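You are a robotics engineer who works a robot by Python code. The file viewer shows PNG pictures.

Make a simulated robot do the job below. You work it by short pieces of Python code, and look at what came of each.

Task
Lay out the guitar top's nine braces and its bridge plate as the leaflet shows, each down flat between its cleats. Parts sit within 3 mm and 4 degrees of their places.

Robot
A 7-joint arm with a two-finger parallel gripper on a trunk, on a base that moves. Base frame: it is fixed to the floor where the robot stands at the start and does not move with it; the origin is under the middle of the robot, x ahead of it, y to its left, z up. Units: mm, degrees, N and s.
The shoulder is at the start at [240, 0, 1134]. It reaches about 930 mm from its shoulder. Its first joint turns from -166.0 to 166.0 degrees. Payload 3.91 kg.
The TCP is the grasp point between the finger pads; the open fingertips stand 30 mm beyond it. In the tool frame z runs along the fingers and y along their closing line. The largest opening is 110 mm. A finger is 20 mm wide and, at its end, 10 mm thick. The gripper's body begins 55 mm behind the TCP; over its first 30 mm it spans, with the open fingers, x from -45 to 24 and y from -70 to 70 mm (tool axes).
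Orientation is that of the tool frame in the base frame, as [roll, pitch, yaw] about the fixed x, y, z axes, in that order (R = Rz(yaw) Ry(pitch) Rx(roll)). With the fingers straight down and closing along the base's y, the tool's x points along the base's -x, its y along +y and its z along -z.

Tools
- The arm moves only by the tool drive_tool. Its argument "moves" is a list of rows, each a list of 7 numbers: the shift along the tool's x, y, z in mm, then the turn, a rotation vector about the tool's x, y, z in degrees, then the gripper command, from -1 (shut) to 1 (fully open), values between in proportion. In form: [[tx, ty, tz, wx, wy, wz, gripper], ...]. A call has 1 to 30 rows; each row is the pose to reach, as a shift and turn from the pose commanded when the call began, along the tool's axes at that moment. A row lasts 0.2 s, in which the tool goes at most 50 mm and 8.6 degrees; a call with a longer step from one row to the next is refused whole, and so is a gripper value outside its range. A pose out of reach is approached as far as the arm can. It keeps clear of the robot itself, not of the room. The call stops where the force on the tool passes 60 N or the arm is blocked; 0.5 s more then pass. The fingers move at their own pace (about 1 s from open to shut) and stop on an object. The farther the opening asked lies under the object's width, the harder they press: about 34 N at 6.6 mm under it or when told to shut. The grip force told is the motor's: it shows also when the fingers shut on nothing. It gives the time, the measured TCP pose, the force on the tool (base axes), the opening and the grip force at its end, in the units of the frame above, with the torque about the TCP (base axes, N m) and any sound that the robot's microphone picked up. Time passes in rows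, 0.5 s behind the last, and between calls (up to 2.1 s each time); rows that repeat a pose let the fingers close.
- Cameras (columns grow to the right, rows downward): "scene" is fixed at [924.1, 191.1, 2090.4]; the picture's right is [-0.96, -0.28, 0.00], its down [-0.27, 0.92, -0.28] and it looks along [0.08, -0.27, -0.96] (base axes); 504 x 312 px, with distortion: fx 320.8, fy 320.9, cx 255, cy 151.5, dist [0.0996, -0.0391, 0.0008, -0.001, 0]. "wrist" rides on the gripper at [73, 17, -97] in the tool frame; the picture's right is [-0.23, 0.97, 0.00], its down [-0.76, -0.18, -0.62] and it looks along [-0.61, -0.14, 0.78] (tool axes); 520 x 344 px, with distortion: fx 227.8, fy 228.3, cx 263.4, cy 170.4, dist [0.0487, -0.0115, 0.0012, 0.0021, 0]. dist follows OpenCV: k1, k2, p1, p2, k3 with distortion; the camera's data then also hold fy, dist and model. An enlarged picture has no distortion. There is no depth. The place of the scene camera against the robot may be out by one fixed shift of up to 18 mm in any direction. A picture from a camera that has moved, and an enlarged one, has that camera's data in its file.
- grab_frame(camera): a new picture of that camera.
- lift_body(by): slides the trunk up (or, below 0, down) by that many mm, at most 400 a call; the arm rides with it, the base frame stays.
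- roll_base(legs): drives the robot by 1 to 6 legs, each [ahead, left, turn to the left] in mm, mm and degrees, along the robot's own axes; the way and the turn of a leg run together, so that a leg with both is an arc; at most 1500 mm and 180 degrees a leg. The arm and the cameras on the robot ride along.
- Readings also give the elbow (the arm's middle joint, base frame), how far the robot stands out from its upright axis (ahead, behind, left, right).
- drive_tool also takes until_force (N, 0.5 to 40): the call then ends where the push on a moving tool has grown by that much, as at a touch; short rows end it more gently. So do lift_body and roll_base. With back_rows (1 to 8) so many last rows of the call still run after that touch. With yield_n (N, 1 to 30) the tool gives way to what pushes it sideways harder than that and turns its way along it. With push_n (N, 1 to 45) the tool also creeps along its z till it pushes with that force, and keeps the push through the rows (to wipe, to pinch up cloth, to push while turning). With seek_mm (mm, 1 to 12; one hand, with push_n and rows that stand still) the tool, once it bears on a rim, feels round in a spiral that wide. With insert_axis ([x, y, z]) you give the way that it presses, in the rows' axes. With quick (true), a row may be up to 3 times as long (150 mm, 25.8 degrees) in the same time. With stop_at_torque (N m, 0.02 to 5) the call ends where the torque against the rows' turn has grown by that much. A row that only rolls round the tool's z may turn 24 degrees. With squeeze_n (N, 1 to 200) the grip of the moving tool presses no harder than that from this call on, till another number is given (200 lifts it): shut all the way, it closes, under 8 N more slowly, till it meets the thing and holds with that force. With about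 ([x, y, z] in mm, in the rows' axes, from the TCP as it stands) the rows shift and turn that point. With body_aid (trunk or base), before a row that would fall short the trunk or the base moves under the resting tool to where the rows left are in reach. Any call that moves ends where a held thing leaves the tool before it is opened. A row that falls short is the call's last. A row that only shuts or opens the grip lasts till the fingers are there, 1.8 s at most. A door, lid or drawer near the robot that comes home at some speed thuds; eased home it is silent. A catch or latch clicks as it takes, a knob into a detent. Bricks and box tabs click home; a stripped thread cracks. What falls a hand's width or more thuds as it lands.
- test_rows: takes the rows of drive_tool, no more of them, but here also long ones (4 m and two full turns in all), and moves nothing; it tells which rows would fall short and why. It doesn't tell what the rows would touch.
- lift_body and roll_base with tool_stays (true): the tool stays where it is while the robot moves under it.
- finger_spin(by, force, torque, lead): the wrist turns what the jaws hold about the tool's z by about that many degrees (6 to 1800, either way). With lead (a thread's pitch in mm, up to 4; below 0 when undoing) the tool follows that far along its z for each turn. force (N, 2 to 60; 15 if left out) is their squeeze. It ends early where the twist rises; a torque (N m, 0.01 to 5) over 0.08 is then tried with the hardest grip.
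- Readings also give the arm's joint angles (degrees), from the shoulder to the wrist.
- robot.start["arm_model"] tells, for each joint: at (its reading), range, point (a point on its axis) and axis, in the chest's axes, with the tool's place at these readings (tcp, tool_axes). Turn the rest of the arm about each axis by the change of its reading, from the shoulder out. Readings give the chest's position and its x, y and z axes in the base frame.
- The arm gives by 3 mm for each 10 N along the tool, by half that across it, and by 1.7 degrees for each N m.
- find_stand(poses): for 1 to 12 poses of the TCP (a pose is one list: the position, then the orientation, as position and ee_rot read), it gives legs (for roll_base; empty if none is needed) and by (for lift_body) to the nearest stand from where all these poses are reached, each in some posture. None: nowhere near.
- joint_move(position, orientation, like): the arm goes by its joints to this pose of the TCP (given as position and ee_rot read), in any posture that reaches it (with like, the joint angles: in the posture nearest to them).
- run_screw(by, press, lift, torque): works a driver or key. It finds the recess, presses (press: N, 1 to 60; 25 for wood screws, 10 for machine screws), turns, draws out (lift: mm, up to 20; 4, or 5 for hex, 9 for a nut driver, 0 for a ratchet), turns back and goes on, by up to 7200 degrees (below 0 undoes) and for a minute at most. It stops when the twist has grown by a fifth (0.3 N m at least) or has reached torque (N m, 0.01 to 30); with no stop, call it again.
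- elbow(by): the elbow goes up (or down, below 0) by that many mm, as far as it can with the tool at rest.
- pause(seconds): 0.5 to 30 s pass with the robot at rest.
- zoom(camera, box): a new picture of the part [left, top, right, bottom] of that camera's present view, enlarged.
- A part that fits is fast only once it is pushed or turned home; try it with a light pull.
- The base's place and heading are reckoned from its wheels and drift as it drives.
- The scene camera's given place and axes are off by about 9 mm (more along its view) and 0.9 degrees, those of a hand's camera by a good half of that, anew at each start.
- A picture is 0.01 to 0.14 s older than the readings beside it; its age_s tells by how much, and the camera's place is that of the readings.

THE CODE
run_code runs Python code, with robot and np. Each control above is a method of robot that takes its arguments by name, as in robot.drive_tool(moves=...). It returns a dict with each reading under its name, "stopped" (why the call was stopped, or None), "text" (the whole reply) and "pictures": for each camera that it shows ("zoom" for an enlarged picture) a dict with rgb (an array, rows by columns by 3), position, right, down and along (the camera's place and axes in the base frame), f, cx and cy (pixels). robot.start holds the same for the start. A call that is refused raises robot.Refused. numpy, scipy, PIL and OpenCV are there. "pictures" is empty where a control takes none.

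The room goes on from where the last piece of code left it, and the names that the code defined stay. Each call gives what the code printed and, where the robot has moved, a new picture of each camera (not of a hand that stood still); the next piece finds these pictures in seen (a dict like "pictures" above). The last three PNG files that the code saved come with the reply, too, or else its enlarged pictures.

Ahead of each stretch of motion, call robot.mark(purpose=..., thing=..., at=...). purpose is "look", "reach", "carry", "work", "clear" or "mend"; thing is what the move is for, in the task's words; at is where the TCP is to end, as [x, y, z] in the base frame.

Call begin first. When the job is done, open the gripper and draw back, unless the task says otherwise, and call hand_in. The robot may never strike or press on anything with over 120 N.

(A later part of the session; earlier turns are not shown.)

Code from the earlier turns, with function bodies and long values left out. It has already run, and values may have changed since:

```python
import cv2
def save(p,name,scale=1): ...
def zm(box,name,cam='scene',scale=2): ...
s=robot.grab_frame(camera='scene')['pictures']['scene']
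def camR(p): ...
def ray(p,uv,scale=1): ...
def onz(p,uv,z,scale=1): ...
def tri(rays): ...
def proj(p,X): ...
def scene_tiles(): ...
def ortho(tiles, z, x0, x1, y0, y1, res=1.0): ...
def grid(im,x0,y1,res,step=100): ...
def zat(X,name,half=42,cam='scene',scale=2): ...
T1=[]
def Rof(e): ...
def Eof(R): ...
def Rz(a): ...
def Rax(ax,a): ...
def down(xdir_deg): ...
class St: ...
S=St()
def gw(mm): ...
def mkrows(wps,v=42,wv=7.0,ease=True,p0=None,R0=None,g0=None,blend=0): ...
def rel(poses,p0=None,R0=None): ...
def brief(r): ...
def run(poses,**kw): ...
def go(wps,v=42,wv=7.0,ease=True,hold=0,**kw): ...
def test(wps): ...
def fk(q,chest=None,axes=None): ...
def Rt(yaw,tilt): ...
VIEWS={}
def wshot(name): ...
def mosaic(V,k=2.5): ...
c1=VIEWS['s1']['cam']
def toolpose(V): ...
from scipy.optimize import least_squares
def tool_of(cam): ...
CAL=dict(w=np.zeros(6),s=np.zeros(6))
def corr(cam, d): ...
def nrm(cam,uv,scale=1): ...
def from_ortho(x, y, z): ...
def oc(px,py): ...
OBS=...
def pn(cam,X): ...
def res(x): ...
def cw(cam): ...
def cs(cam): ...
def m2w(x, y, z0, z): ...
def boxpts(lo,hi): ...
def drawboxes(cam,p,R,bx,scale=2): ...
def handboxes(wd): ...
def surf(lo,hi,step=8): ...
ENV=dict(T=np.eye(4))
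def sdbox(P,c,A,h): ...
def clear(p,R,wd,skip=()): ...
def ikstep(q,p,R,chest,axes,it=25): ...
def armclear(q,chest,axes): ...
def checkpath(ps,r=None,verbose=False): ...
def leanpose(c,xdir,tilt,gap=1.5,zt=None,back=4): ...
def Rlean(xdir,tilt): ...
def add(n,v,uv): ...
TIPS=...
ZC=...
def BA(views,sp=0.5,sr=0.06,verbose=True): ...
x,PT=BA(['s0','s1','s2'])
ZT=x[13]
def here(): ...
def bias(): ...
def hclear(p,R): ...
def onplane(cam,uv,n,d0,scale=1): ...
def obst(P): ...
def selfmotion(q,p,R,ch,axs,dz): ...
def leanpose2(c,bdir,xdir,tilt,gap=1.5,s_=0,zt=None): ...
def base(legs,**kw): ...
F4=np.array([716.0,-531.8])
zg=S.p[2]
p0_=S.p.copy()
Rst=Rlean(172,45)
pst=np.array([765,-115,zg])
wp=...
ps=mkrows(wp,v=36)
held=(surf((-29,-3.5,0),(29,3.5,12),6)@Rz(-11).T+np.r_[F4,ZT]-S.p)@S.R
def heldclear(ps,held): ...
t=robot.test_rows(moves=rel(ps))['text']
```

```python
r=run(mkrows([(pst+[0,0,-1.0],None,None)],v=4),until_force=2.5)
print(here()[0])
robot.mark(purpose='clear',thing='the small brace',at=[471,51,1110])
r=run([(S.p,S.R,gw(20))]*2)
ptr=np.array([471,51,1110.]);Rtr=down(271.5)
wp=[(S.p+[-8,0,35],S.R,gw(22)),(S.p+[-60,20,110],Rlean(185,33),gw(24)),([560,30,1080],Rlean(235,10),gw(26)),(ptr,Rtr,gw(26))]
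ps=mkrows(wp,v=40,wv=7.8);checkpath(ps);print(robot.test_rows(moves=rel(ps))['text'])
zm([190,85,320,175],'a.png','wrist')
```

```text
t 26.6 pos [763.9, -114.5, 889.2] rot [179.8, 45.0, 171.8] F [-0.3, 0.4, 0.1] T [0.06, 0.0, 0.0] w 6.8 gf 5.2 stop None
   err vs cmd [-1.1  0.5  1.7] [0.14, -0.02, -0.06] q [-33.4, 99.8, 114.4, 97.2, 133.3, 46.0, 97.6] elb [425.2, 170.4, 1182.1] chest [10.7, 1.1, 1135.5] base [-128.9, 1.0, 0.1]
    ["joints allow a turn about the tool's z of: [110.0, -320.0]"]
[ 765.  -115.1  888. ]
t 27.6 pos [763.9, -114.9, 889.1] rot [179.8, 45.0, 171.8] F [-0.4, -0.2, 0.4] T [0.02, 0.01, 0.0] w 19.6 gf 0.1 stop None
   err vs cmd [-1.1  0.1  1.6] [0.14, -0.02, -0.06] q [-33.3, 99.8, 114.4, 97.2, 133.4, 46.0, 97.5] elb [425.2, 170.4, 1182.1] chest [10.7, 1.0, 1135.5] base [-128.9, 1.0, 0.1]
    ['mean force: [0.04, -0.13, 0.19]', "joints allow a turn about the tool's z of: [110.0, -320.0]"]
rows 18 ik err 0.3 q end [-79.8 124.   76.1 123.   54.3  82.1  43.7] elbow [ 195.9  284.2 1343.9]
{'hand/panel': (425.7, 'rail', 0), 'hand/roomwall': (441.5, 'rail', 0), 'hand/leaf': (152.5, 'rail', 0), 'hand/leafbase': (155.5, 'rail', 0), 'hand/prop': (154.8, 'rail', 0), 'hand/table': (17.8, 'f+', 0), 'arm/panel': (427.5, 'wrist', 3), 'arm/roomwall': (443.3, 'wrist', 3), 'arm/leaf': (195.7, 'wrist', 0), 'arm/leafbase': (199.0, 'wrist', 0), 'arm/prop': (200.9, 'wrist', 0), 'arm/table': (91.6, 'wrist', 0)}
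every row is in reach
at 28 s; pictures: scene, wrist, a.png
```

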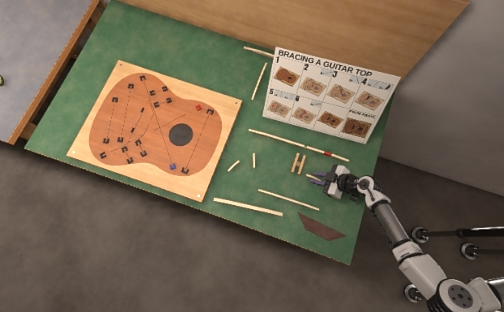

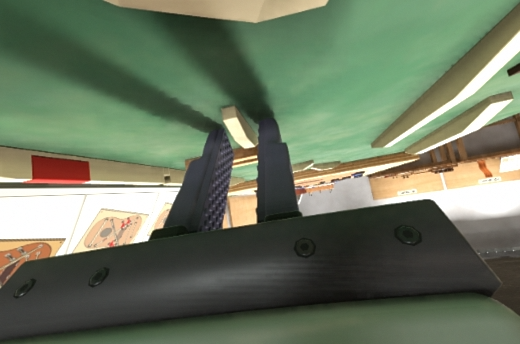

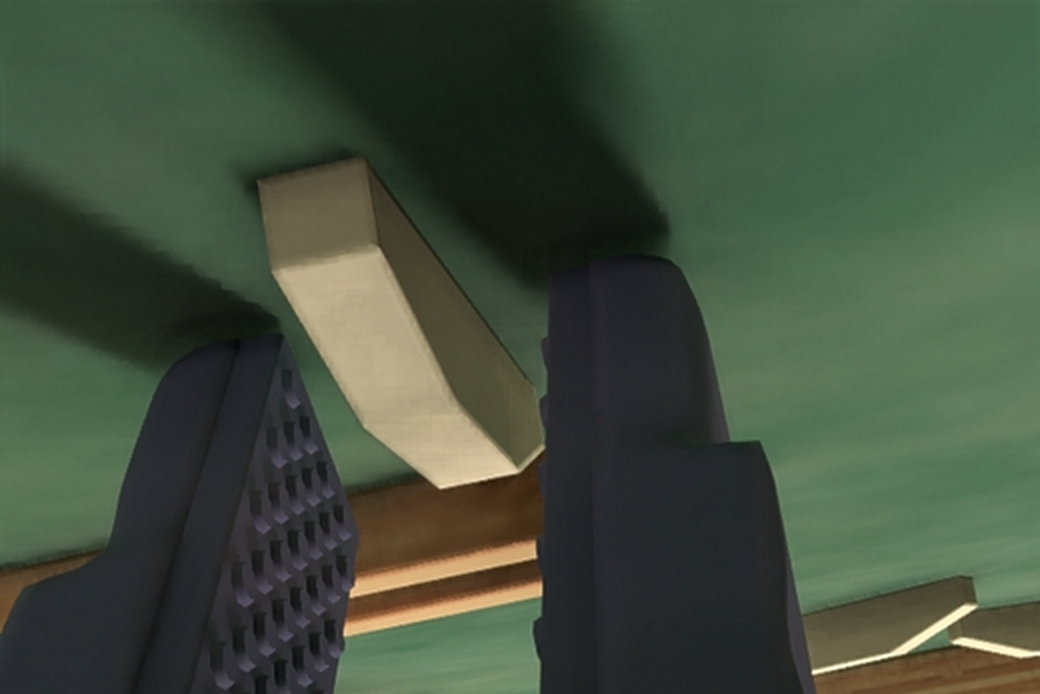

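```python
ptr=np.array([505,51,1090.])
wp=[(S.p+[-8,0,35],S.R,gw(22)),(S.p+[-60,20,110],Rlean(188,32),gw(24)),([580,25,1070],Rlean(238,10),gw(26)),(ptr,Rtr,gw(26))]
ps=mkrows(wp,v=40,wv=7.8)
robot.mark(purpose='clear',thing='the small brace',at=[505,51,1090])
r=run(ps)
mosaic(wshot('s6'))
ZsF=zat([780,-115,865],'a.png',30)
def arc(D,th):
    t=np.radians(th);V=np.array([[np.sin(t),-(1-np.cos(t))],[1-np.cos(t),np.sin(t)]])/t;return np.linalg.solve(V,D)
v=arc([1180+129,590],-93.6);print(v)
robot.mark(purpose='reach',thing='the red X brace',at=[880,-234,890])
r=base([[float(v[0]/2),float(v[1]/2),-46.8]]*2)
c7=mosaic(wshot('s7'));save(c7,'b.png')
zm([80,150,340,312],'c.png')
```

```text
t 31.8 pos [503.9, 50.8, 1091.7] rot [-179.8, 0.1, -88.3] F [0.0, -0.2, -0.1] T [0.0, -0.01, 0.01] w 24.6 gf 0.1 stop None
   err vs cmd [-1.1 -0.2  1.7] [0.11, -0.2, 0.2] q [-71.2, 110.2, 75.6, 118.8, 65.7, 92.1, 37.9] elb [249.4, 307.2, 1268.7] chest [10.7, 1.0, 1135.3] base [-128.9, 1.0, 0.1]
    ["joints allow a turn about the tool's z of: [140.0, -50.0]"]
[ 522.1 1521.8]
t 44.0 pos [1212.4, -27.2, 1091.4] rot [-179.9, 0.3, -180.0] F [-1.1, -0.6, -0.3] T [0.01, -0.02, 0.04] w 25.0 gf 0.0 stop None
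   err vs cmd [ 0.2 -1.2  1. ] [0.08, -0.06, -0.05] q [-71.0, 110.3, 75.7, 118.7, 65.7, 92.2, 37.8] elb [1473.9, 218.9, 1269.5] chest [1177.0, 467.1, 1134.8] base [1177.2, 607.1, -91.2]
    ['cut short: leg 1, 2']
stands out [691.0, 340.0, 380.0, 340.0]
at 44 s; pictures: scene, wrist, a.png, b.png, c.png
```

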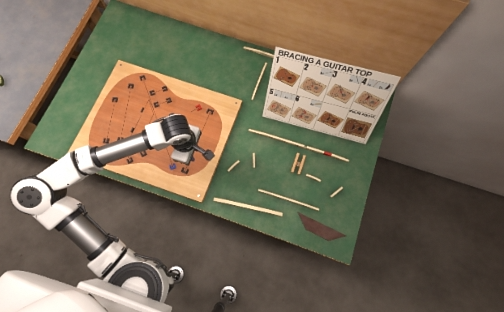

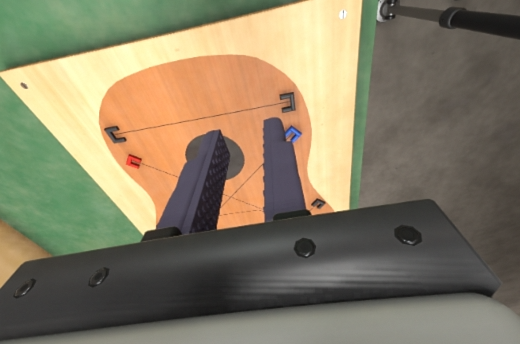

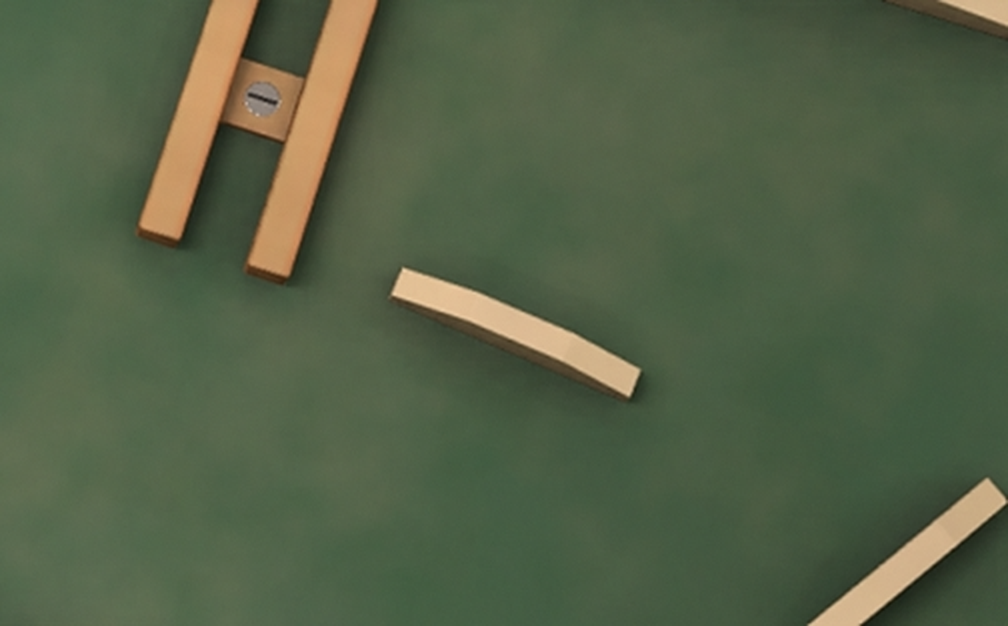

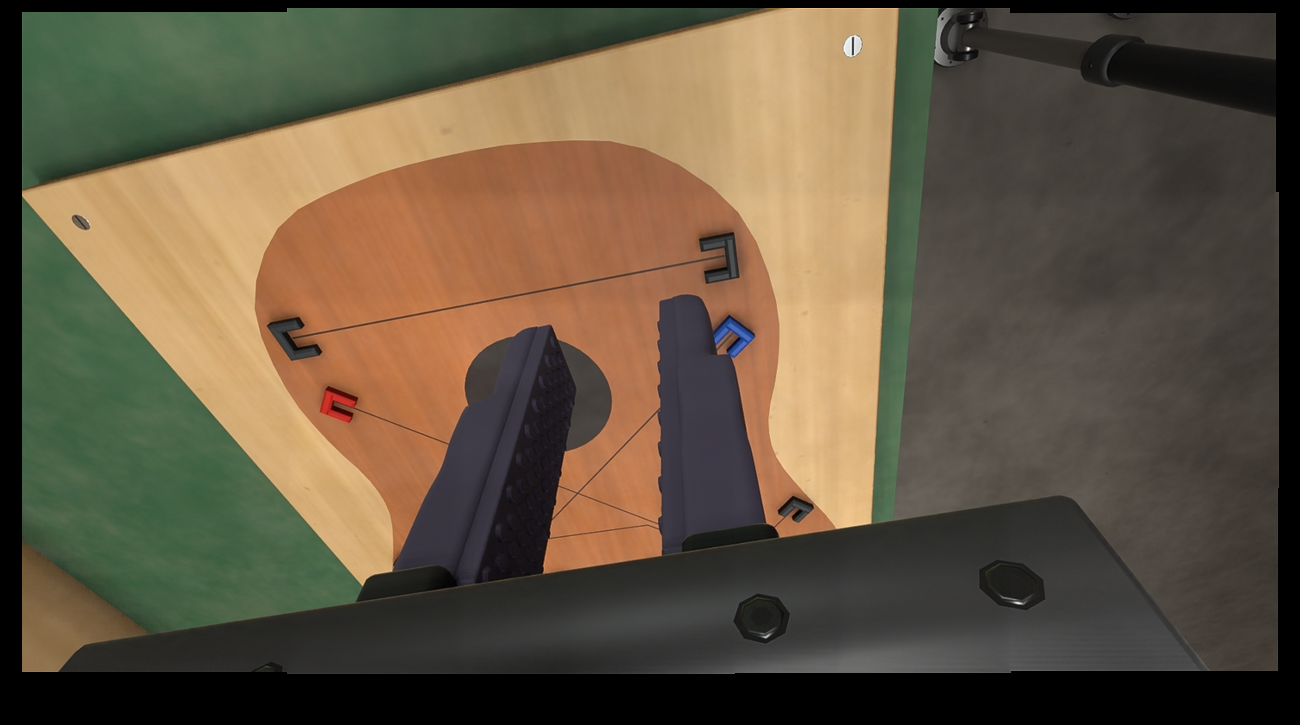

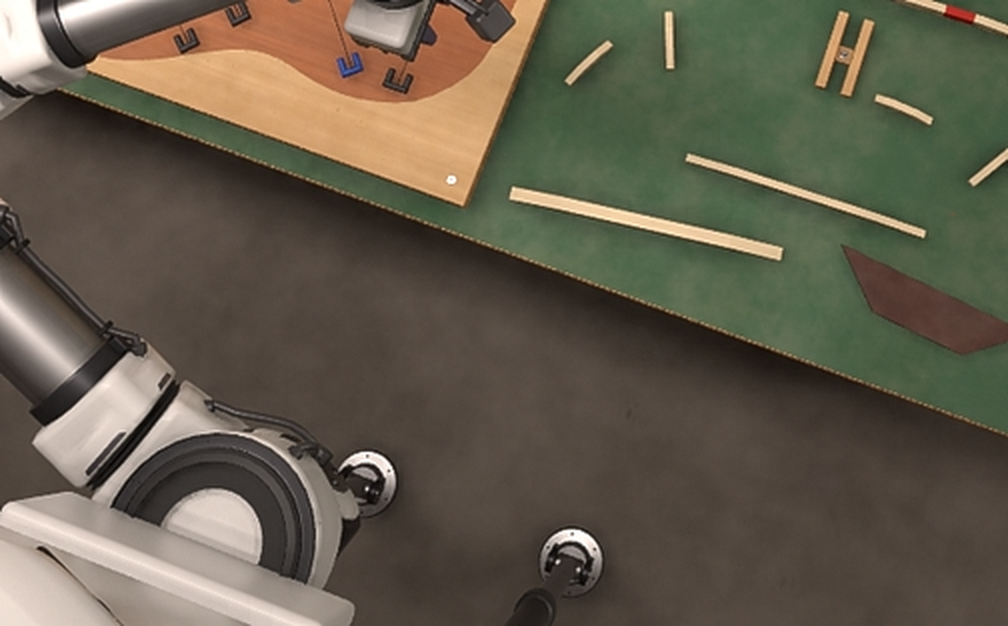

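```python
def ob(px,py): return from_ortho(1120+px*0.4,120-py*0.4,895)
def s2w(n,z):
    c=cs(s);d=camR(c)@np.r_[n,1];return c['position']+d*(z-c['position'][2])/d[2]
for zb in (868,871,874,877):
    A=np.array([s2w(ob(*p),zb) for p in [(136.5,97.5),(79,1090),(721,628.5)]]);B=np.array([onz(cw(c7),p,zb) for p in [(852.5,45.5),(81,222),(578,493.5)]])
    print(zb,np.linalg.norm(A[0]-A[1]).round(1),np.linalg.norm(B[0]-B[1]).round(1),(B-A)[:,:2].round(1).tolist())
print('edge',onz(cw(c7),(937,10),ZT),onz(cw(c7),(893,518),ZT))
print('foot',onz(cw(c7),(963,35),20))
sc=robot.grab_frame(camera='scene')['pictures']['scene'];print(sc['position'],sc['right'])
print(onz(cs(sc),(228,294),20),onz(cs(sc),(175,274),20))
print(S.r['text'])
```

```text
868 403.7 413.2 [[6.6, 14.5], [19.1, 4.4], [19.8, 17.5]]
871 402.7 409.2 [[6.8, 13.4], [19.3, 6.3], [18.2, 17.9]]
874 401.7 405.3 [[7.0, 12.4], [19.6, 8.2], [16.6, 18.4]]
877 400.7 401.3 [[7.2, 11.3], [19.8, 10.0], [15.0, 18.8]]
edge [1186.6  122.8  859.2] [1536.9  112.3  859.2]
foot [1343.7  486.6   20. ]
[ 923.9  191.2 2090.4] [-1.  -0.3  0. ]
[1011.9  478.6   20. ] [1346.   460.5   20. ]
t: 44.0
position: [1212.4, -27.2, 1091.4]
ee_rot: [-179.9, 0.3, -180.0]
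contact_force: [-1.1, -0.6, -0.3]
ft_torque: [0.01, -0.02, 0.04]
width: 25.0
grasp_force: 0.0
joint angles: [-71.0, 110.3, 75.7, 118.7, 65.7, 92.2, 37.8]
elbow: [1473.9, 218.9, 1269.5]
trunk travel left (down, up): [-650.0, 32.0]
robot x, y, heading: [1177.2, 607.1, -91.2]
stands out: [691.0, 340.0, 380.0, 340.0]
chest position: [1177.0, 467.1, 1134.8]
chest axes: [[-0.0258, -0.9997, -0.0002], [0.9997, -0.0258, -0.0002], [0.0002, -0.0002, 1.0]]
cut short: leg 1, 2
at 44 s; pictures: none, as the robot has not moved
```

```python
r=base([[132,0,0]])
c8=mosaic(wshot('s8'));save(c8,'a.png')
print(r['text'])
```

```text
t 45.6 pos [1208.9, -156.8, 1090.7] rot [-179.9, 0.3, -180.0] F [0.4, -0.2, -0.3] T [0.01, -0.01, 0.06] w 25.0 gf 0.0 stop None
   err vs cmd [-0.6  2.  -0.9] [0.2, 0.06, -0.02] q [-71.0, 110.3, 75.7, 118.7, 65.7, 92.2, 37.8] elb [1471.0, 88.6, 1268.9] chest [1172.6, 336.3, 1134.6] base [1177.7, 475.7, -91.5]
stands out [691.0, 340.0, 380.0, 340.0]
t: 45.6
position: [1208.9, -156.8, 1090.7]
ee_rot: [-179.9, 0.3, -180.0]
contact_force: [0.4, -0.2, -0.3]
ft_torque: [0.01, -0.01, 0.06]
width: 25.0
grasp_force: 0.0
joint angles: [-71.0, 110.3, 75.7, 118.7, 65.7, 92.2, 37.8]
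elbow: [1471.0, 88.6, 1268.9]
trunk travel left (down, up): [-650.0, 32.0]
robot x, y, heading: [1177.7, 475.7, -91.5]
stands out: [691.0, 340.0, 380.0, 340.0]
chest position: [1172.6, 336.3, 1134.6]
chest axes: [[-0.0262, -0.9997, -0.0006], [0.9997, -0.0262, 0.0], [0.0, -0.0006, 1.0]]
at 46 s; pictures: scene, wrist, a.png
```

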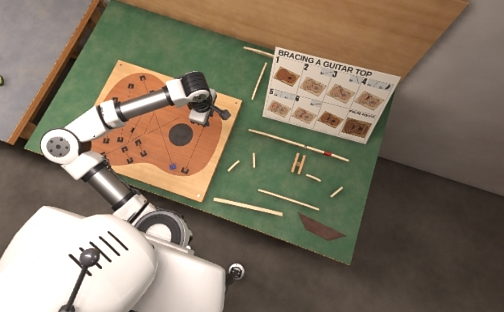

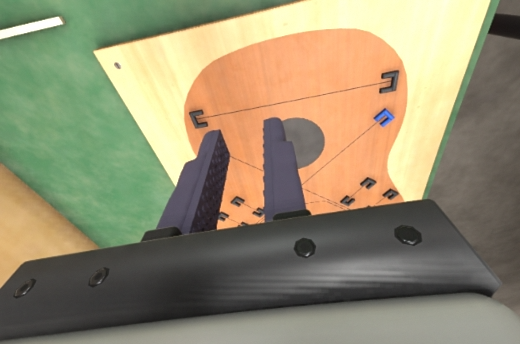

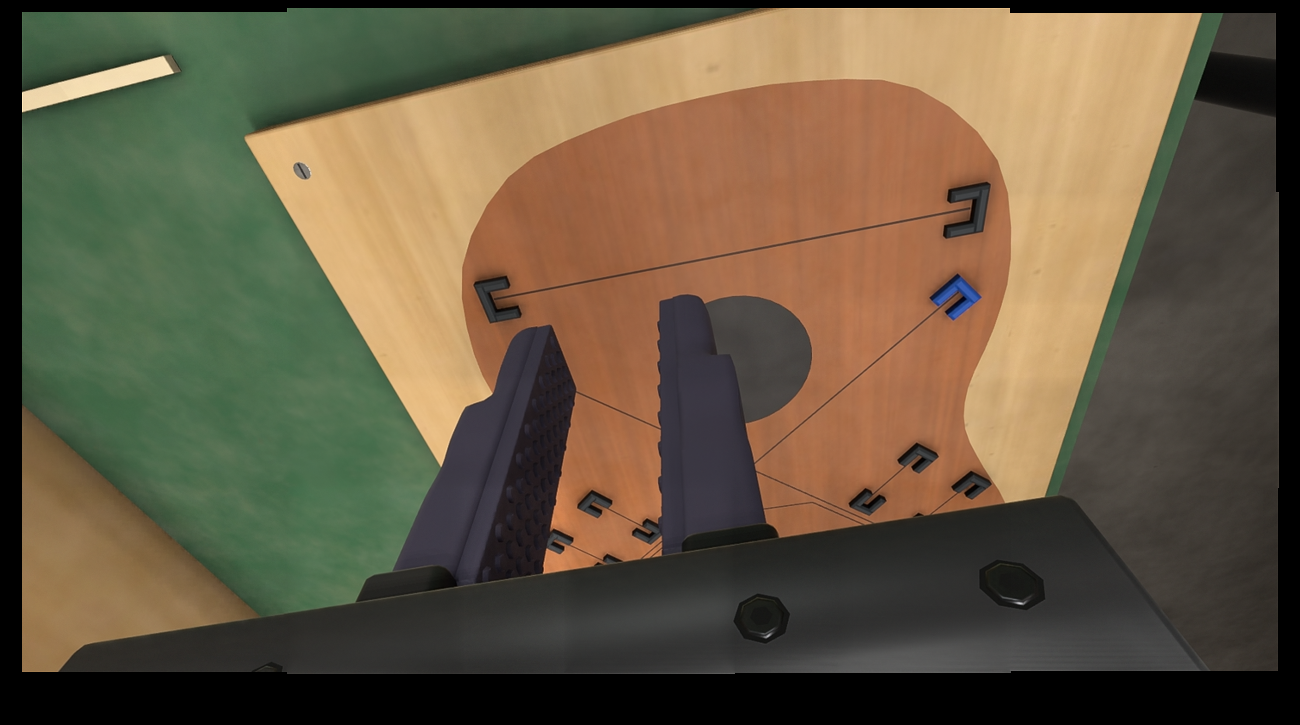

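```python
from scipy.ndimage import map_coordinates, gaussian_filter1d
RES=0.25
REF=ortho(T1,895,1120,1720,-380,120,RES).astype(np.float32)
def refval(P):  # P apparent mm
    c=(P[...,0]-1120)/RES;r=(120-P[...,1])/RES
    return np.stack([map_coordinates(REF[...,k],[r,c],order=1) for k in range(3)],-1)
def pb(px,py): return np.array([1120+px*0.4,120-py*0.4])
LINES={'trans':((337,280),(300,932)),'blue':((458,287),(1073,1087)),'red':((424,937),(1120,218)),'toneL':((1031,402),(1149,970)),'toneS':((1153,355),(1243,787)),
 'fa':((768,333),(866,428)),'fb':((864,235),(961,330)),'fc':((733,928),(840,845)),'fd':((816,1037),(922,954)),
 'p1':((956,404),(840,524)),'p2':((840,524),(827,744)),'p3':((827,744),(927,876)),'p4':((927,876),(956,404))}
def ridge(prof,t):
    g=gaussian_filter1d(prof,2);bg=np.median(np.r_[g[:5],g[-5:]]);i=np.argmin(g)
    if i<4 or i>len(t)-5 or g[i]>0.85*bg or abs(g[:4].mean()-g[-4:].mean())>0.12*bg: return None
    wv=np.clip((bg+g[i])/2+0.25*(bg-g[i])-g,0,None)*(np.abs(t-t[i])<1.6);return (wv*t).sum()/wv.sum()
def edge(prof,t):
    g=gaussian_filter1d(prof,2,order=1);i=np.argmax(g)
    if i<4 or i>len(t)-5 or prof[-4:].mean()<1.12*prof[:4].mean(): return None
    wv=np.clip(g-0.4*g[i],0,None)*(np.abs(t-t[i])<1.6);return (wv*t).sum()/wv.sum()
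FEAT=[];LFIT={}
tt=np.arange(-2.6,2.61,0.13)
for k,(a,b) in LINES.items():
    a,b=pb(*a),pb(*b);L=np.linalg.norm(b-a);u=(b-a)/L;n=np.array([-u[1],u[0]]);m=17 if k[0]!='p' else 6
    ss=np.arange(m,L-m,1.5);D=[]
    for s_ in ss:
        pr=refval(a+(s_+np.array([-.5,0,.5]))[:,None,None]*u+tt[None,:,None]*n).mean(0)[:,0];d=ridge(pr,tt)
        if d is not None:D.append((s_,d))
    D=np.array(D);co=np.polyfit(*D.T,1)
    for _ in range(3):
        ok=np.abs(np.polyval(co,D[:,0])-D[:,1])<0.25;co=np.polyfit(*D[ok].T,1)
    a2=a+n*co[1];b2=b+n*np.polyval(co,L);LFIT[k]=(a2,b2)
    print(k,len(D),ok.sum(),np.std(np.polyval(co,D[ok,0])-D[ok,1]).round(3),np.round(co,3).tolist())
    for s_ in D[ok,0][::3]: FEAT.append((a2+(b2-a2)*s_/L,n,'r',k))
# outline and hole
G=cv2.GaussianBlur(REF,(0,0),2)
mask=((G[...,1]<150)&(G[...,0]>G[...,1])|(G.sum(2)<260)).astype(np.uint8)
mask=cv2.morphologyEx(mask,cv2.MORPH_OPEN,np.ones((25,25)))
nlab,lab=cv2.connectedComponents(mask);mk=(lab==lab[1000,1000]).astype(np.uint8)
cnt=max(cv2.findContours(mk,cv2.RETR_EXTERNAL,cv2.CHAIN_APPROX_NONE)[0],key=len)[:,0].astype(float)
cs_=gaussian_filter1d(cnt,10,axis=0,mode='wrap');Pc=np.c_[1120+cs_[:,0]*RES,120-cs_[:,1]*RES]
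for i in range(0,len(Pc),24):
    tg=Pc[(i+5)%len(Pc)]-Pc[i-5];n=np.array([tg[1],-tg[0]]);n/=np.linalg.norm(n)
    if refval(Pc[i:i+1]+2*n)[0,1]<refval(Pc[i:i+1]-2*n)[0,1]: n=-n
    d=edge(refval(Pc[i]+tt[:,None]*n)[:,1],tt)
    if d is not None and refval(Pc[i:i+1]-4*n)[0,0]>140:FEAT.append((Pc[i]+d*n,n,'e','out'))
for a in np.radians(np.arange(0,360,8)):
    n=np.array([np.cos(a),np.sin(a)]);P=pb(498.5,616)+47.5*n;d=edge(refval(P+tt[:,None]*n)[:,0],tt)
    if d is not None:FEAT.append((P+d*n,n,'h','hole'))
print(len(FEAT))
im=REF.astype(np.uint8).copy()
for P,n,t,k in FEAT: cv2.circle(im,(int(round((P[0]-1120)/RES)),int(round((120-P[1])/RES))),4,(0,255,255),-1)
save(im,'a.png',0.5)
```

```text
trans 152 152 0.022 [-0.002, -0.116]
blue 245 245 0.078 [-0.0, 0.235]
red 243 243 0.055 [-0.002, 1.28]
toneL 133 133 0.056 [0.005, -0.387]
toneS 96 96 0.012 [0.004, -0.689]
fa 14 14 0.019 [-0.005, -0.126]
fb 14 14 0.018 [-0.0, -0.431]
fc 14 14 0.02 [-0.0, 1.082]
fd 4 4 0.009 [-0.002, 1.501]
p1 37 37 0.022 [-0.003, -0.018]
p2 51 51 0.027 [-0.002, -0.128]
p3 37 37 0.018 [0.008, -0.26]
p4 89 89 0.043 [0.001, -0.018]
657
at 46 s; pictures: a.png
```

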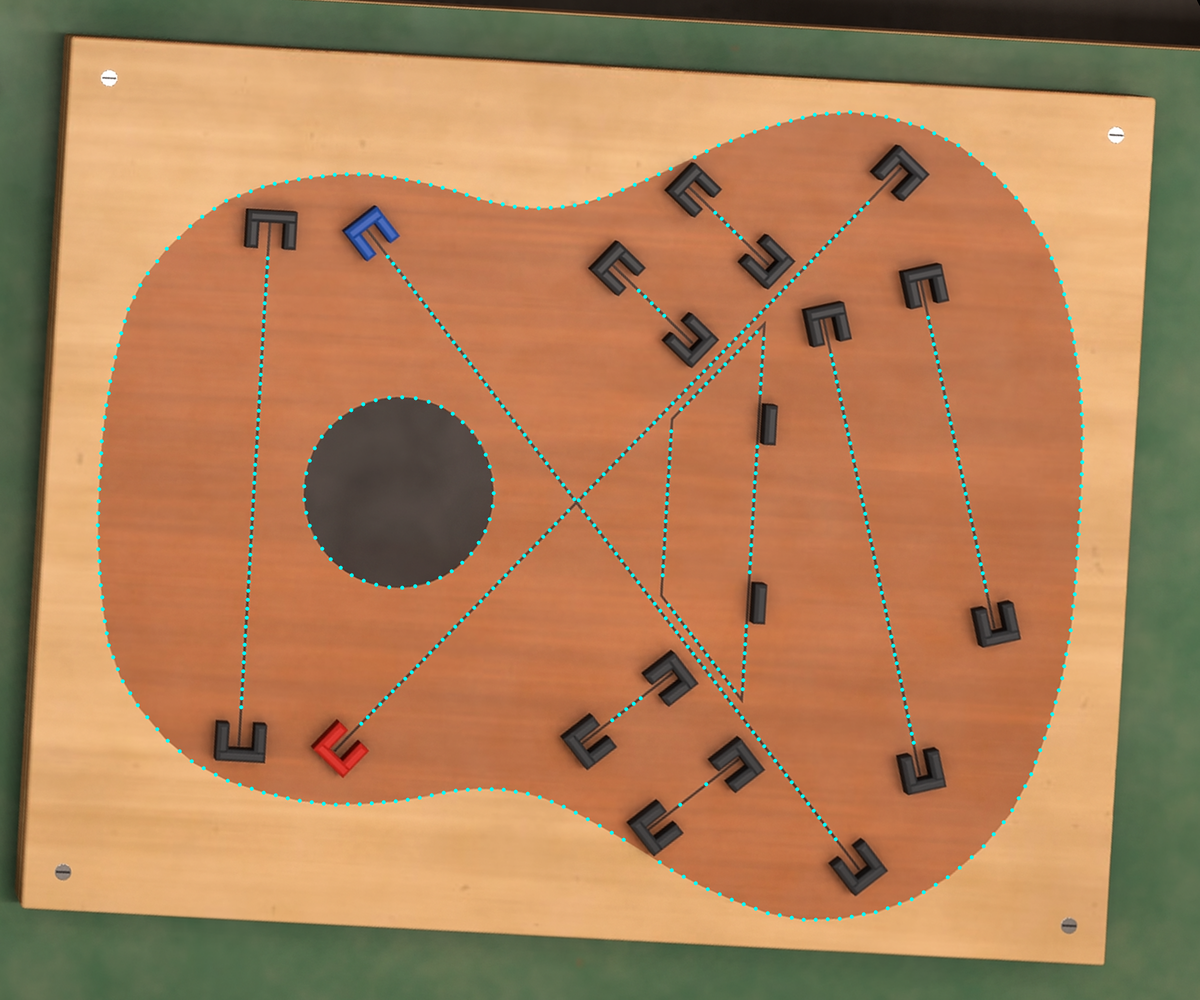

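```python
k='fd';a,b=LFIT[k];L=np.linalg.norm(b-a);u=(b-a)/L;n=np.array([-u[1],u[0]])
D=np.array([(s_,ridge(refval(a+(s_+np.array([-.5,0,.5]))[:,None,None]*u+tt[None,:,None]*n).mean(0)[:,0],tt)) for s_ in np.arange(17,L-17,1.5)],float);co=np.polyfit(*D.T,1);print(co,len(D))
LFIT[k]=(a+n*co[1],b+n*np.polyval(co,L));FEAT=[f for f in FEAT if f[3]!='fd']+[(LFIT[k][0]+u*s_,n,'r','fd') for s_ in D[::3,0]]
FP=np.array([f[0] for f in FEAT]);FN=np.array([f[1] for f in FEAT])
def app2n(P,z0=895):
    c=(np.c_[P,np.full(len(P),z0)]-s['position'])@camR(s);return c[:,:2]/c[:,2:]
FSn=app2n(FP)
def hit(cam,N,z):
    d=np.c_[N,np.ones(len(N))]@camR(cam).T;return cam['position']+d*((z-cam['position'][2])/d[:,2])[:,None]
C0=np.array([1200.,-150,0])
def tf(cam,t,inv=False):
    # W -> A : rotate by t[2] about C0, shift by t[:2]
    R=Rz(t[2]);sh=np.array([t[0],t[1],0]);c=dict(cam)
    if inv: c['position']=R.T@(cam['position']-sh-C0)+C0;M=R.T@camR(cam)
    else: c['position']=R@(cam['position']-C0)+C0+sh;M=R@camR(cam)
    c['right'],c['down'],c['along']=M.T;return c
def sample(cam,P):
    uv=proj(cam,P.reshape(-1,3));im=cam['rgb']
    return np.stack([map_coordinates(im[...,k].astype(np.float32),[uv[:,1],uv[:,0]],order=1) for k in range(3)],-1).reshape(P.shape)
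def match(camW,XS,span=2.6):
    """camW: corrected camera (same frame as XS). Returns indices and normalized coords."""
    t=np.arange(-span,span+.01,0.13);NN=np.c_[FN,np.zeros(len(FN))]
    TT=np.c_[-FN[:,1],FN[:,0],np.zeros(len(FN))]
    prof=np.mean([sample(camW,XS[:,None,:]+t[None,:,None]*NN[:,None,:]+o*TT[:,None,:]) for o in (-.7,0,.7)],0)
    front=((XS-camW['position'])@camW['along'])>30
    I=[];U=[]
    for i,f in enumerate(FEAT):
        pr=prof[i]
        if not front[i] or pr.max(1).min()<8: continue
        if f[2]=='r':
            if min(pr[0,0],pr[-1,0])<90 or pr[0,0]<1.25*pr[0,1] or pr[-1,0]<1.25*pr[-1,1]: continue
            d=ridge(pr[:,0],t)
        elif f[2]=='e':
            if pr[0,0]<90 or pr[0,0]<1.25*pr[0,1] or pr[-1,0]<1.05*pr[-1,1]: continue
            d=edge(pr[:,1],t)
        else:
            if pr[-1,0]<90 or pr[-1,0]<1.25*pr[-1,1] or pr[0,2]>pr[0,0]: continue
            d=edge(pr[:,0],t)
        if d is None: continue
        I.append(i);U.append(pn(camW,XS[i]+d*NN[i]))
    return np.array(I),np.array(U)
def rigid(A,B):
    # t such that B -> A
    a=A[:,:2]-A[:,:2].mean(0);b=B[:,:2]-B[:,:2].mean(0);th=np.degrees(np.arctan2((b[:,0]*a[:,1]-b[:,1]*a[:,0]).sum(),(a*b).sum()))
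    sh=A.mean(0)-(Rz(th)@(B.mean(0)-C0)+C0);return np.array([sh[0],sh[1],th])
ZB=877.
A=np.array([s2w(ob(*p),ZB) for p in [(136.5,97.5),(79,1090),(721,628.5)]]);B=np.array([onz(cw(c7),p,ZB) for p in [(852.5,45.5),(81,222),(578,493.5)]])
TC=rigid(A,B);print(TC);TW=TC.copy()
XS=hit(cs(s),FSn,ZB);BM={}
for v in ('s7','s8'):
    BM[v]=match(tf(cw(VIEWS[v]['cam']),TC),XS,3.5);I,U=BM[v]
    d=((hit(tf(cw(VIEWS[v]['cam']),TC),U,ZB)-XS[I])[:,:2]*FN[I]).sum(1);print(v,len(I),d.std())
```

```text
[-0.  0.] 14
[-14.8 -11.2  -1.8]
s7 282 0.3699545983176789
s8 181 1.702580079253416
at 46 s; pictures: none, as the robot has not moved
```

```python
STAND={'s0':'A','s1':'A','s2':'A','s7':'C'}
def BA2(sp=0.4,sr=0.05,sb=0.35,verbose=True):
    global ZT,ZB,TW,TC,PT,DV
    views=list(dict.fromkeys([v for n in OBS for v,_ in OBS[n] if v!='S']+list(BM)));names=list(OBS);nv=len(views)
    base_={v:VIEWS[v]['cam'] for v in views};base_['S']=s
    def cams_of(x):
        dw,ds=x[:6],x[6:12];dv=x[24:24+6*nv].reshape(-1,6);cams={'S':corr(s,ds)}
        for v,d in zip(views,dv):
            c=corr(corr(base_[v],d),dw);st=STAND.get(v,'W')
            cams[v]=c if st=='A' else tf(c,x[18:21] if st=='W' else x[21:24])
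        return cams
    def res(x,split=False):
        dw,ds,e,zt,hp,he,ez,zb=x[:6],x[6:12],*x[12:18];dv=x[24:24+6*nv].reshape(-1,6);P=x[24+6*nv:].reshape(-1,3);cams=cams_of(x)
        r=[dw[:3]/5,dw[3:]/0.4,ds[:3]/10,ds[3:]/0.6,[(e-0.8)/1.0,(hp-3)/0.5,(he-6)/0.5,ez/0.5],dv[:,:3]/sp,dv[:,3:]/sr,(x[18:21]-x[21:24])/[2,2,0.3]]
        if 'zt' in TOUCH: r.append([(zt-TOUCH['zt'])/0.4])
        if 'zb' in TOUCH: r.append([(zb-TOUCH['zb'])/0.4])
        for n,X in zip(names,P):
            for v,uv in OBS[n]: r.append((pn(cams[v],X)-uv)/(0.0004 if v=='S' else 0.0015))
            if n in ZC: r.append([(X[2]-zt-{'hp':hp,'he':he}.get(ZC[n],ZC[n]))/0.2])
        pt,Rt_=tool_of(c1);cw_=corr(c1,dw)
        for (sx,sy,wd),uv in TIPS: r.append((pn(cw_,pt+Rt_@np.array([sx,sy*(wd/2+e),30+ez]))-uv)/0.003)
        XS=hit(cams['S'],FSn,zb);B={}
        for v,(I,U) in BM.items():
            B[v]=((hit(cams[v],U,zb)-XS[I])[:,:2]*FN[I]).sum(1);r.append(B[v]/sb)
        if split: return B
        return np.concatenate([np.ravel(a) for a in r])
    x0=np.r_[CAL['w'],CAL['s'],1,ZT,3,6,0,ZB,TW,TC,np.zeros(6*nv)];cams=cams_of(x0)
    P0=[tri([(cams[v]['position'],(lambda d:d/np.linalg.norm(d))(camR(cams[v])@np.r_[uv,1])) for v,uv in OBS[n]])[0] for n in names]
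    sol=least_squares(res,np.r_[x0,np.ravel(P0)],loss='soft_l1',x_scale='jac');x=sol.x
    sd=np.sqrt(np.diag(np.linalg.inv(sol.jac.T@sol.jac)))
    CAL['w']=x[:6].copy();CAL['s']=x[6:12].copy();ZT=x[13];ZB=x[17];TW=x[18:21].copy();TC=x[21:24].copy()
    DV=dict(zip(views,x[24:24+6*nv].reshape(-1,6)))
    PT={n:Rz(TW[2]).T@(X-np.r_[TW[:2],0]-C0)+C0 for n,X in zip(names,x[24+6*nv:].reshape(-1,3))}
    ENV['T']=np.eye(4);ENV['T'][:3,:3]=Rz(TW[2]);ENV['T'][:3,3]=C0-Rz(TW[2])@C0+np.r_[TW[:2],0]
    if verbose:
        print(np.round(x[:24],2).tolist());print(np.round(sd[:24],2).tolist());print({v:np.round(d,2).tolist() for v,d in DV.items()},sol.cost)
        print({v:(len(b),round(float(np.median(np.abs(b))),3)) for v,b in res(x,True).items()})
TOUCH={}
def cs(cam): return tf(corr(cam,CAL['s']),TW,inv=True)   # scene camera in the working frame
BA2()
XS=hit(cs(s),FSn,ZB)
BM['s8']=match(cw(c8),XS);BM['s7']=match(tf(tf(cw(c7),TC),TW,inv=True),XS)
BA2()
```

```text
[9.23, -1.19, 5.4, 0.01, 0.35, 0.13, -2.08, -10.33, 15.27, -0.08, 0.04, 0.36, 0.85, 859.52, 3.39, 5.76, 0.02, 879.65, -17.59, -6.9, -2.14, -15.66, -11.19, -1.91]
[0.23, 0.48, 0.95, 0.1, 0.07, 0.07, 2.8, 3.05, 2.37, 0.13, 0.13, 0.13, 0.3, 1.19, 0.45, 0.37, 0.49, 1.73, 1.85, 1.55, 0.13, 1.88, 1.52, 0.12]
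{'s0': [-0.05, -0.11, -0.11, 0.01, -0.01, 0.02], 's1': [0.16, 0.04, 0.22, -0.0, 0.01, -0.0], 's2': [-0.08, 0.09, -0.0, -0.0, -0.0, -0.0], 's7': [-0.06, 0.77, -0.56, 0.08, 0.01, -0.0], 's8': [0.06, -0.67, 0.49, -0.11, -0.0, 0.0]} 148.69264696795597
{'s7': (282, 0.072), 's8': (181, 0.14)}
[9.2, -1.35, 5.58, -0.04, 0.36, 0.13, 6.94, 0.02, 11.38, 0.41, -0.41, 0.37, 0.8, 859.24, 3.46, 5.76, 0.04, 877.39, -15.2, -8.33, -1.78, -14.65, -10.84, -1.78]
[0.23, 0.45, 0.95, 0.08, 0.06, 0.07, 2.08, 2.3, 2.27, 0.09, 0.09, 0.13, 0.3, 1.19, 0.47, 0.37, 0.49, 1.54, 1.65, 1.43, 0.12, 1.64, 1.47, 0.12]
{'s0': [0.01, -0.12, -0.06, 0.01, -0.01, 0.02], 's1': [0.1, 0.07, 0.15, -0.0, 0.01, -0.0], 's2': [-0.08, 0.1, 0.02, -0.01, -0.0, -0.0], 's7': [-0.06, 0.42, -0.46, -0.08, -0.02, -0.02], 's8': [0.06, -0.43, 0.47, 0.05, 0.03, 0.02]} 29.384992372645698
{'s7': (284, 0.036), 's8': (244, 0.026)}
at 46 s; pictures: none, as the robot has not moved
```

```python
HE=6.0
def topedges(L,w,H,tl,step=3.0,skip=()):
    """points on the rim of a brace's top face, with outward directions (part frame, bottom at z=0)"""
    P=[];N=[]
    for x in np.arange(-L/2+2,L/2-1.9,step):
        if any(a<=x<=b for a,b in skip): continue
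        z=min(H,HE+(H-HE)*(L/2-abs(x))/tl)
        for sg in (-1,1): P.append((x,sg*w/2,z));N.append((0,sg,0))
    for y in np.linspace(-w/2+1.5,w/2-1.5,4):
        for sg in (-1,1): P.append((sg*L/2,y,HE));N.append((sg,0,0))
    return np.array(P),np.array(N,float)
def besttile(tiles,X):
    best=np.full(len(X),-1);bm=np.full(len(X),6.0)
    for k,t in enumerate(tiles):
        uv=proj(t,X);h,w=t['rgb'].shape[:2]
        m=np.minimum(np.minimum(uv[:,0],w-1-uv[:,0]),np.minimum(uv[:,1],h-1-uv[:,1]))
        m[((X-t['position'])@t['along'])<20]=-1
        g=m>bm;best[g]=k;bm[g]=m[g]
    return best
def findedges(tiles,X,N,span=2.0,ch=2,minc=25,sign=1,minv=0):
    t=np.arange(-span,span+.01,0.1);bt=besttile(tiles,X);out=[]
    for k in set(bt)-{-1}:
        idx=np.where(bt==k)[0];pr=sample(tiles[k],X[idx][:,None]+t[None,:,None]*N[idx][:,None])[...,ch]*sign
        for i,p_ in zip(idx,pr):
            g=-gaussian_filter1d(p_,2,order=1,mode='nearest');j=np.argmax(g)
            if j<4 or j>len(t)-5: continue
            if p_[max(0,j-8):j].max()-p_[j:j+9].min()<minc or sign*p_[max(0,j-8):j].max()<minv: continue
            wv=np.clip(g-0.5*g[j],0,None)*(np.abs(t-t[j])<1.0);d=(wv*t).sum()/wv.sum()
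            Q=X[i]+d*N[i];dr=Q-tiles[k]['position'];out.append((i,tiles[k]['position'],dr/np.linalg.norm(dr)))
    return out
def edgeres(E,X,N):
    I=np.array([e[0] for e in E]);O=np.array([e[1] for e in E]);D=np.array([e[2] for e in E])
    Q=O+D*((X[I,2]-O[:,2])/D[:,2])[:,None];return ((Q-X[I])*N[I]).sum(1)
def fitbrace(tiles,pose,dims,z,free_dims=False,skip=(),spans=(3,1.5,1.2),verbose=True,minv=90):
    x=np.r_[pose,dims[:3]];tl=dims[3];P0,N0=topedges(*dims,step=3.0 if dims[0]>100 else 1.5,skip=skip)
    def model(x):
        P=P0*[x[3]/dims[0],x[4]/dims[1],1];P[:,2]=HE+(P0[:,2]-HE)*(x[5]-HE)/(dims[2]-HE)
        R=Rz(x[2]);return P@R.T+[x[0],x[1],z],N0@R.T
    for sp in spans:
        E=findedges(tiles,*model(x),span=sp,minv=minv)
        sg=np.array([30,30,30,5,2,3]) if free_dims else np.array([30,30,30,.3,.3,.02])
        sol=least_squares(lambda y:np.r_[edgeres(E,*model(y))/0.15,(y-np.r_[pose,dims[:3]])/sg],x,loss='cauchy');x=sol.x
    rr=edgeres(E,*model(x));ends=[sum(1 for e,r_ in zip(E,rr) if N0[e[0],0]==sg and abs(r_)<.5) for sg in (-1,1)]
    if verbose: print(np.round(x,2).tolist(),'n',len(E),'/',len(P0),'med',np.median(np.abs(rr)).round(3),'ends',ends)
    return x
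def sW(n,z):
    c=cs(s);d=camR(c)@np.r_[n,1];return c['position']+d*(z-c['position'][2])/d[2]
def init(a,b): 
    A,B=sW(oc(*a),ZT+6),sW(oc(*b),ZT+6);return [*((A+B)/2)[:2],np.degrees(np.arctan2(*(B-A)[1::-1]))],np.linalg.norm(B-A)
T1c=[cs(t) for t in T1];PART={}
for k,a,b,w_,H,tl in [('red',(161.5,823),(1179.5,860.5),8,16,65),('trans',(643,151),(1297,109.5),12,18,50),('toneL',(331.5,289),(919.5,308.5),7,14,50),('F1',(167.5,554),(252.5,438.5),7,12,17.4),('F2',(1018,505.5),(1062,641.5),7,12,17.4),('F3',(1247.5,402),(1178,525.5),7,12,17.4)]:
    p_,L=init(a,b);print(k,end=' ');PART[k]=fitbrace(T1c,p_,[L,w_,H,tl],ZT,True)
A,B=sW(from_ortho(1097,-357,880),ZT+6),sW(from_ortho(1087,-535,880),ZT+6)
print('toneS',end=' ');PART['toneS']=fitbrace(T1c,[*((A+B)/2)[:2],np.degrees(np.arctan2(*(B-A)[1::-1]))],[179,7,14,50],ZT,True)
A,B=onz(cs(ZsF),(396,282),ZT+6,2),onz(cs(ZsF),(636,383),ZT+6,2)
print('F4',end=' ');PART['F4']=fitbrace([cs(ZsF)],[*((A+B)/2)[:2],np.degrees(np.arctan2(*(B-A)[1::-1]))],[58,7,12,17.4],ZT,True)
LW={k:np.array([sW(app2n(p[None])[0],ZB)[:2] for p in v]) for k,v in LFIT.items()}
for k,v in LW.items(): print(k,v.tolist().__repr__()[:0],v[0],v[1],np.linalg.norm(v[1]-v[0]).round(1),np.degrees(np.arctan2(*(v[1]-v[0])[::-1])).round(2))
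```

```text
red [890.46, -231.58, -0.68, 410.64, 8.04, 16.22] n 254 / 280 med 0.073 ends [4, 4]
trans [1003.29, 58.6, 5.12, 264.34, 12.02, 14.44] n 182 / 182 med 0.029 ends [4, 4]
toneL [866.33, -12.84, -0.43, 237.31, 7.03, 14.28] n 164 / 164 med 0.03 ends [4, 4]
F1 [701.22, -96.61, 55.95, 58.06, 7.08, 13.57] n 80 / 80 med 0.028 ends [4, 4]
F2 [1036.3, -119.73, -70.49, 57.95, 7.03, 11.92] n 80 / 80 med 0.031 ends [4, 4]
F3 [1104.92, -73.55, -118.08, 58.01, 7.03, 12.58] n 80 / 80 med 0.02 ends [4, 4]
toneS [1121.02, -455.65, -91.78, 180.96, 7.02, 13.57] n 126 / 126 med 0.033 ends [4, 4]
F4 [797.8, -122.4, 173.58, 58.18, 7.07, 12.08] n 82 / 82 med 0.02 ends [4, 4]
trans  [1274.     5.2] [1265.9 -258.7] 264.0 -91.76
blue  [1323.4    3.7] [1582.5 -314.3] 410.3 -50.82
red  [1315.9 -258.7] [1590.9   38.5] 405.0 47.22
toneL  [1556.8  -37.2] [1612.6 -266.1] 235.6 -76.29
toneS  [1605.6  -17. ] [1648.1 -191.1] 179.2 -76.27
fa  [1449.4  -12. ] [1490.1  -49.6] 55.5 -42.76
fb  [1487.    28.5] [1527.5   -9. ] 55.2 -42.76
fc  [1441.5 -252.2] [1484.  -217.6] 54.8 39.15
fd  [1476.2 -295.3] [1518.4 -260.8] 54.5 39.26
p1  [1526.7  -38.7] [1480.8  -88.3] 67.6 -132.76
p2  [1480.8  -88.4] [1477.9 -177.6] 89.3 -91.84
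p3  [1478.  -177.8] [1520.6 -230. ] 67.4 -50.76
p4  [1520.4 -230.2] [1526.4  -38.7] 191.6 88.22
at 46 s; pictures: none, as the robot has not moved
```

```python
def strip(tiles,c,ang,z,lx=20,ly=14,res=0.125):
    u=np.r_[np.cos(np.radians(ang)),np.sin(np.radians(ang)),0];n=np.r_[-u[1],u[0],0]
    a,b=np.meshgrid(np.arange(-lx,lx,res),np.arange(ly,-ly,-res));P=np.r_[c[:2],z]+a[...,None]*u+b[...,None]*n
    acc=np.zeros(a.shape+(3,));W=np.zeros(a.shape)
    for t in tiles:
        if (np.r_[c[:2],z]-t['position'])@t['along']<20: continue
        uv=proj(t,P.reshape(-1,3)).astype(np.float32);uu=uv[:,0].reshape(a.shape);vv=uv[:,1].reshape(a.shape);h,w=t['rgb'].shape[:2]
        m=np.clip(np.minimum(np.minimum(uu,w-1-uu),np.minimum(vv,h-1-vv)),0,20)
        if m.max()>0: acc+=cv2.remap(t['rgb'],uu,vv,cv2.INTER_CUBIC)*m[...,None];W+=m
    return (acc/np.maximum(W,1e-6)[...,None]).clip(0,255).astype(np.uint8)
DIM={'red':(410.5,8,16,65),'blue':(410.5,8,16,65),'trans':(264.3,12,14.3,50),'toneL':(237.3,7,14,50),'toneS':(181,7,14,50)}
for k in ('fa','fb','fc','fd','F1','F2','F3','F4'):DIM[k]=(58,7,12,17.4)
TGT={}
def cleatmask(a,b,c,u,n,sg,L,w,prm,cam):
    g,t,d,hc,chf=prm;m=np.zeros(a.shape,np.float32)
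    img=np.zeros((a.shape[0]*2,a.shape[1]*2),np.uint8)
    bars=[((L/2+g,L/2+g+t),(-w/2-g-t,w/2+g+t)),((L/2+g+t-d,L/2+g+t),(w/2+g,w/2+g+t)),((L/2+g+t-d,L/2+g+t),(-w/2-g-t,-w/2-g))]
    return bars
rows=[]
for k in ('red','blue','trans','toneL','toneS','fa','fb','fc','fd'):
    a,b=LW[k];ang=np.degrees(np.arctan2(*(b-a)[::-1]));u=(b-a)/np.linalg.norm(b-a);c=(a+b)/2;L=DIM[k][0];TGT[k]=np.r_[c,ang]
    ims=[]
    for sg in (-1,1):
        im=strip(T1c,c+sg*L/2*u,ang,ZB,16,15,0.125);im=np.clip(255*(im/255.)**0.7,0,255).astype(np.uint8)
        for xx in (128,): cv2.line(im,(xx,0),(xx,25),(0,255,0),1);cv2.line(im,(xx,215),(xx,240),(0,255,0),1);cv2.drawMarker(im,(128,120),(0,255,0),cv2.MARKER_CROSS,7)
        cv2.putText(im,k,(3,14),0,0.5,(255,255,255),1);ims.append(im)
    rows.append(np.hstack(ims))
save(np.vstack([np.hstack(rows[i:i+3]) for i in (0,3,6)]),'a.png')
```

```text
at 46 s; pictures: a.png
```

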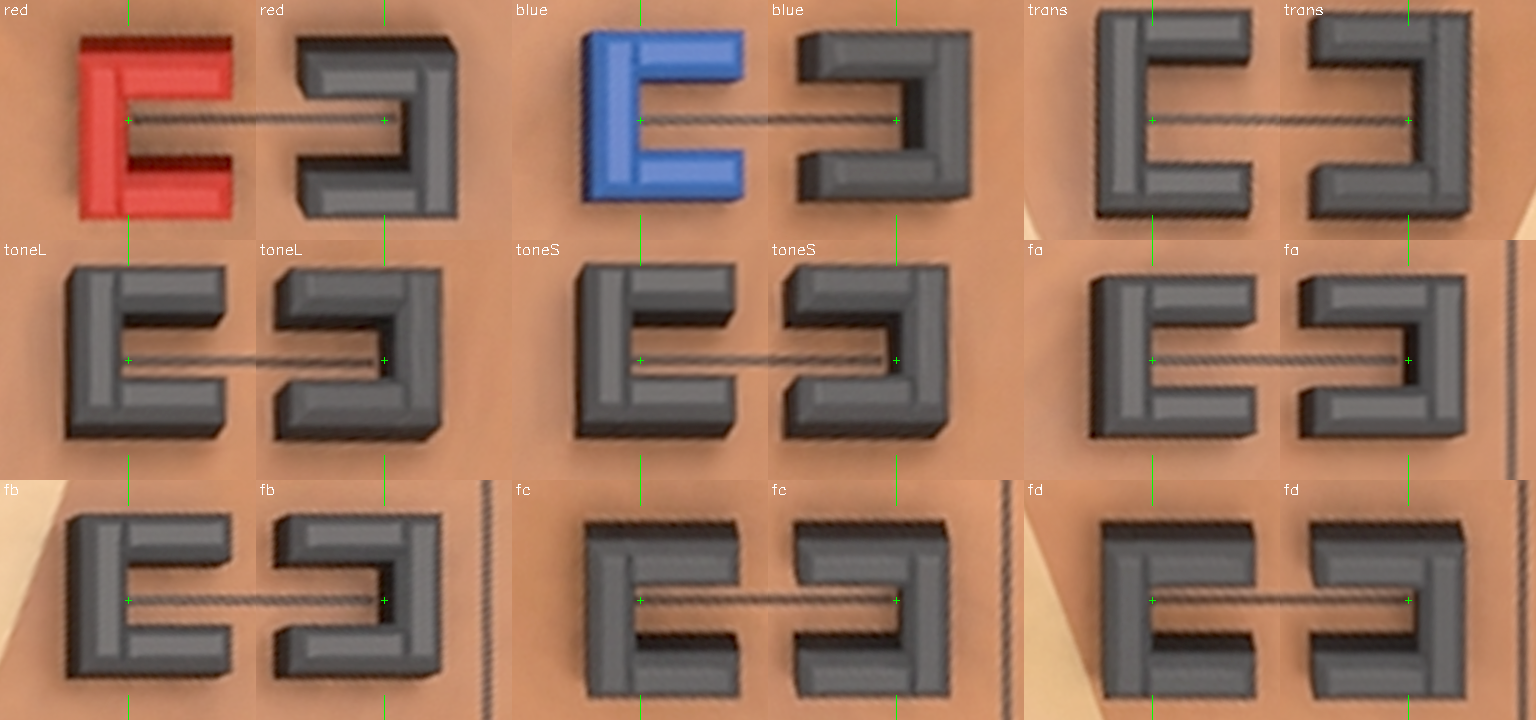

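```python
DELTA={'red':1.0,'blue':-0.25,'trans':-0.25,'toneL':-1.35,'toneS':-1.6,'fa':-1.25,'fb':-1.3,'fc':-0.4,'fd':0.1}
def uv_(a): return np.array([np.cos(np.radians(a)),np.sin(np.radians(a)),0])
def targets():
    global LW,TGT
    LW={k:np.array([sW(app2n(p[None])[0],ZB)[:2] for p in v]) for k,v in LFIT.items()}
    for k,dl in DELTA.items():
        a,b=LW[k];ang=np.degrees(np.arctan2(*(b-a)[::-1]));TGT[k]=np.r_[(a+b)/2+dl*uv_(ang)[:2],ang]
targets()
def isect(l1,l2):
    a,b=l1;c,d=l2;t=np.linalg.solve(np.c_[b-a,c-d],c-a);return a+t[0]*(b-a)
XC=isect(LW['red'],LW['blue']);print(XC,[(XC-TGT[k][:2])@uv_(TGT[k][2])[:2] for k in('red','blue')])
print('notch',(sW(oc(595.5,848),ZT+16)[:2]-PART['red'][:2])@uv_(PART['red'][2])[:2])
P=PART['red'];pg=np.r_[P[:2],ZT+32];Rg=down(P[2]+180)
wp=[([1000,-215,1010],Rg,gw(26)),(pg+[25,3,62],Rg,gw(26)),(pg+[0,0,35],Rg,gw(26))]
ps=mkrows(wp,v=42);checkpath(ps);t=robot.test_rows(moves=rel(ps))['text'];print(t)
robot.mark(purpose='reach',thing='the red X brace',at=[float(v) for v in pg])
r=run(ps)
V=wshot('s9');save(mosaic(V),'a.png')
print(tool_of(V['cam'])[0],S.p)
fitbrace([cw(t) for t in V['tiles']],P[:3],DIM['red'],ZT,skip=[(-145,-100),(-38,-24)]);print(P)
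```

```text
[1433.6 -131.5] [np.float64(-30.17513228794852), np.float64(-30.39668503900823)]
notch -29.856493773002537
rows 11 ik err 0.2 q end [-16.2 101.3 101.3  93.5  79.2  78.2  14.2] elbow [1226.4 -115.2 1198.2]
{'hand/panel': (314.2, 'white', 10), 'hand/roomwall': (329.9, 'white', 10), 'hand/leaf': (63.3, 'f-', 10), 'hand/leafbase': (66.2, 'f-', 10), 'hand/prop': (66.3, 'f-', 10), 'hand/table': (37.0, 'f-', 10), 'arm/panel': (302.6, 'wrist', 10), 'arm/roomwall': (318.4, 'wrist', 10), 'arm/leaf': (117.3, 'wrist', 10), 'arm/leafbase': (164.5, 'wrist', 10), 'arm/prop': (120.3, 'wrist', 10), 'arm/table': (151.9, 'wrist', 10)}
every row is in reach
t 48.2 pos [889.0, -228.8, 925.9] rot [179.8, 0.0, 179.5] F [-0.6, 1.1, -0.3] T [0.02, -0.01, -0.03] w 25.0 gf 0.1 stop None
   err vs cmd [-1.5  2.8 -0.3] [0.2, -0.0, 0.18] q [-16.3, 98.9, 99.2, 93.3, 81.5, 80.5, 13.4] elb [1229.0, -118.5, 1188.7] chest [1172.6, 336.3, 1134.6] base [1178.0, 479.9, -91.4]
    ["joints allow a turn about the tool's z of: [150.0, -190.0]"]
[ 890.2 -230.8  925.6] [ 890.5 -231.6  926.2]
[890.47, -231.14, -0.75, 410.5, 8.03, 16.0] n 70 / 242 med 0.01 ends [0, 0]
[ 890.5 -231.6   -0.7  410.6    8.    16.2]
at 48 s; pictures: scene, wrist, a.png
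```

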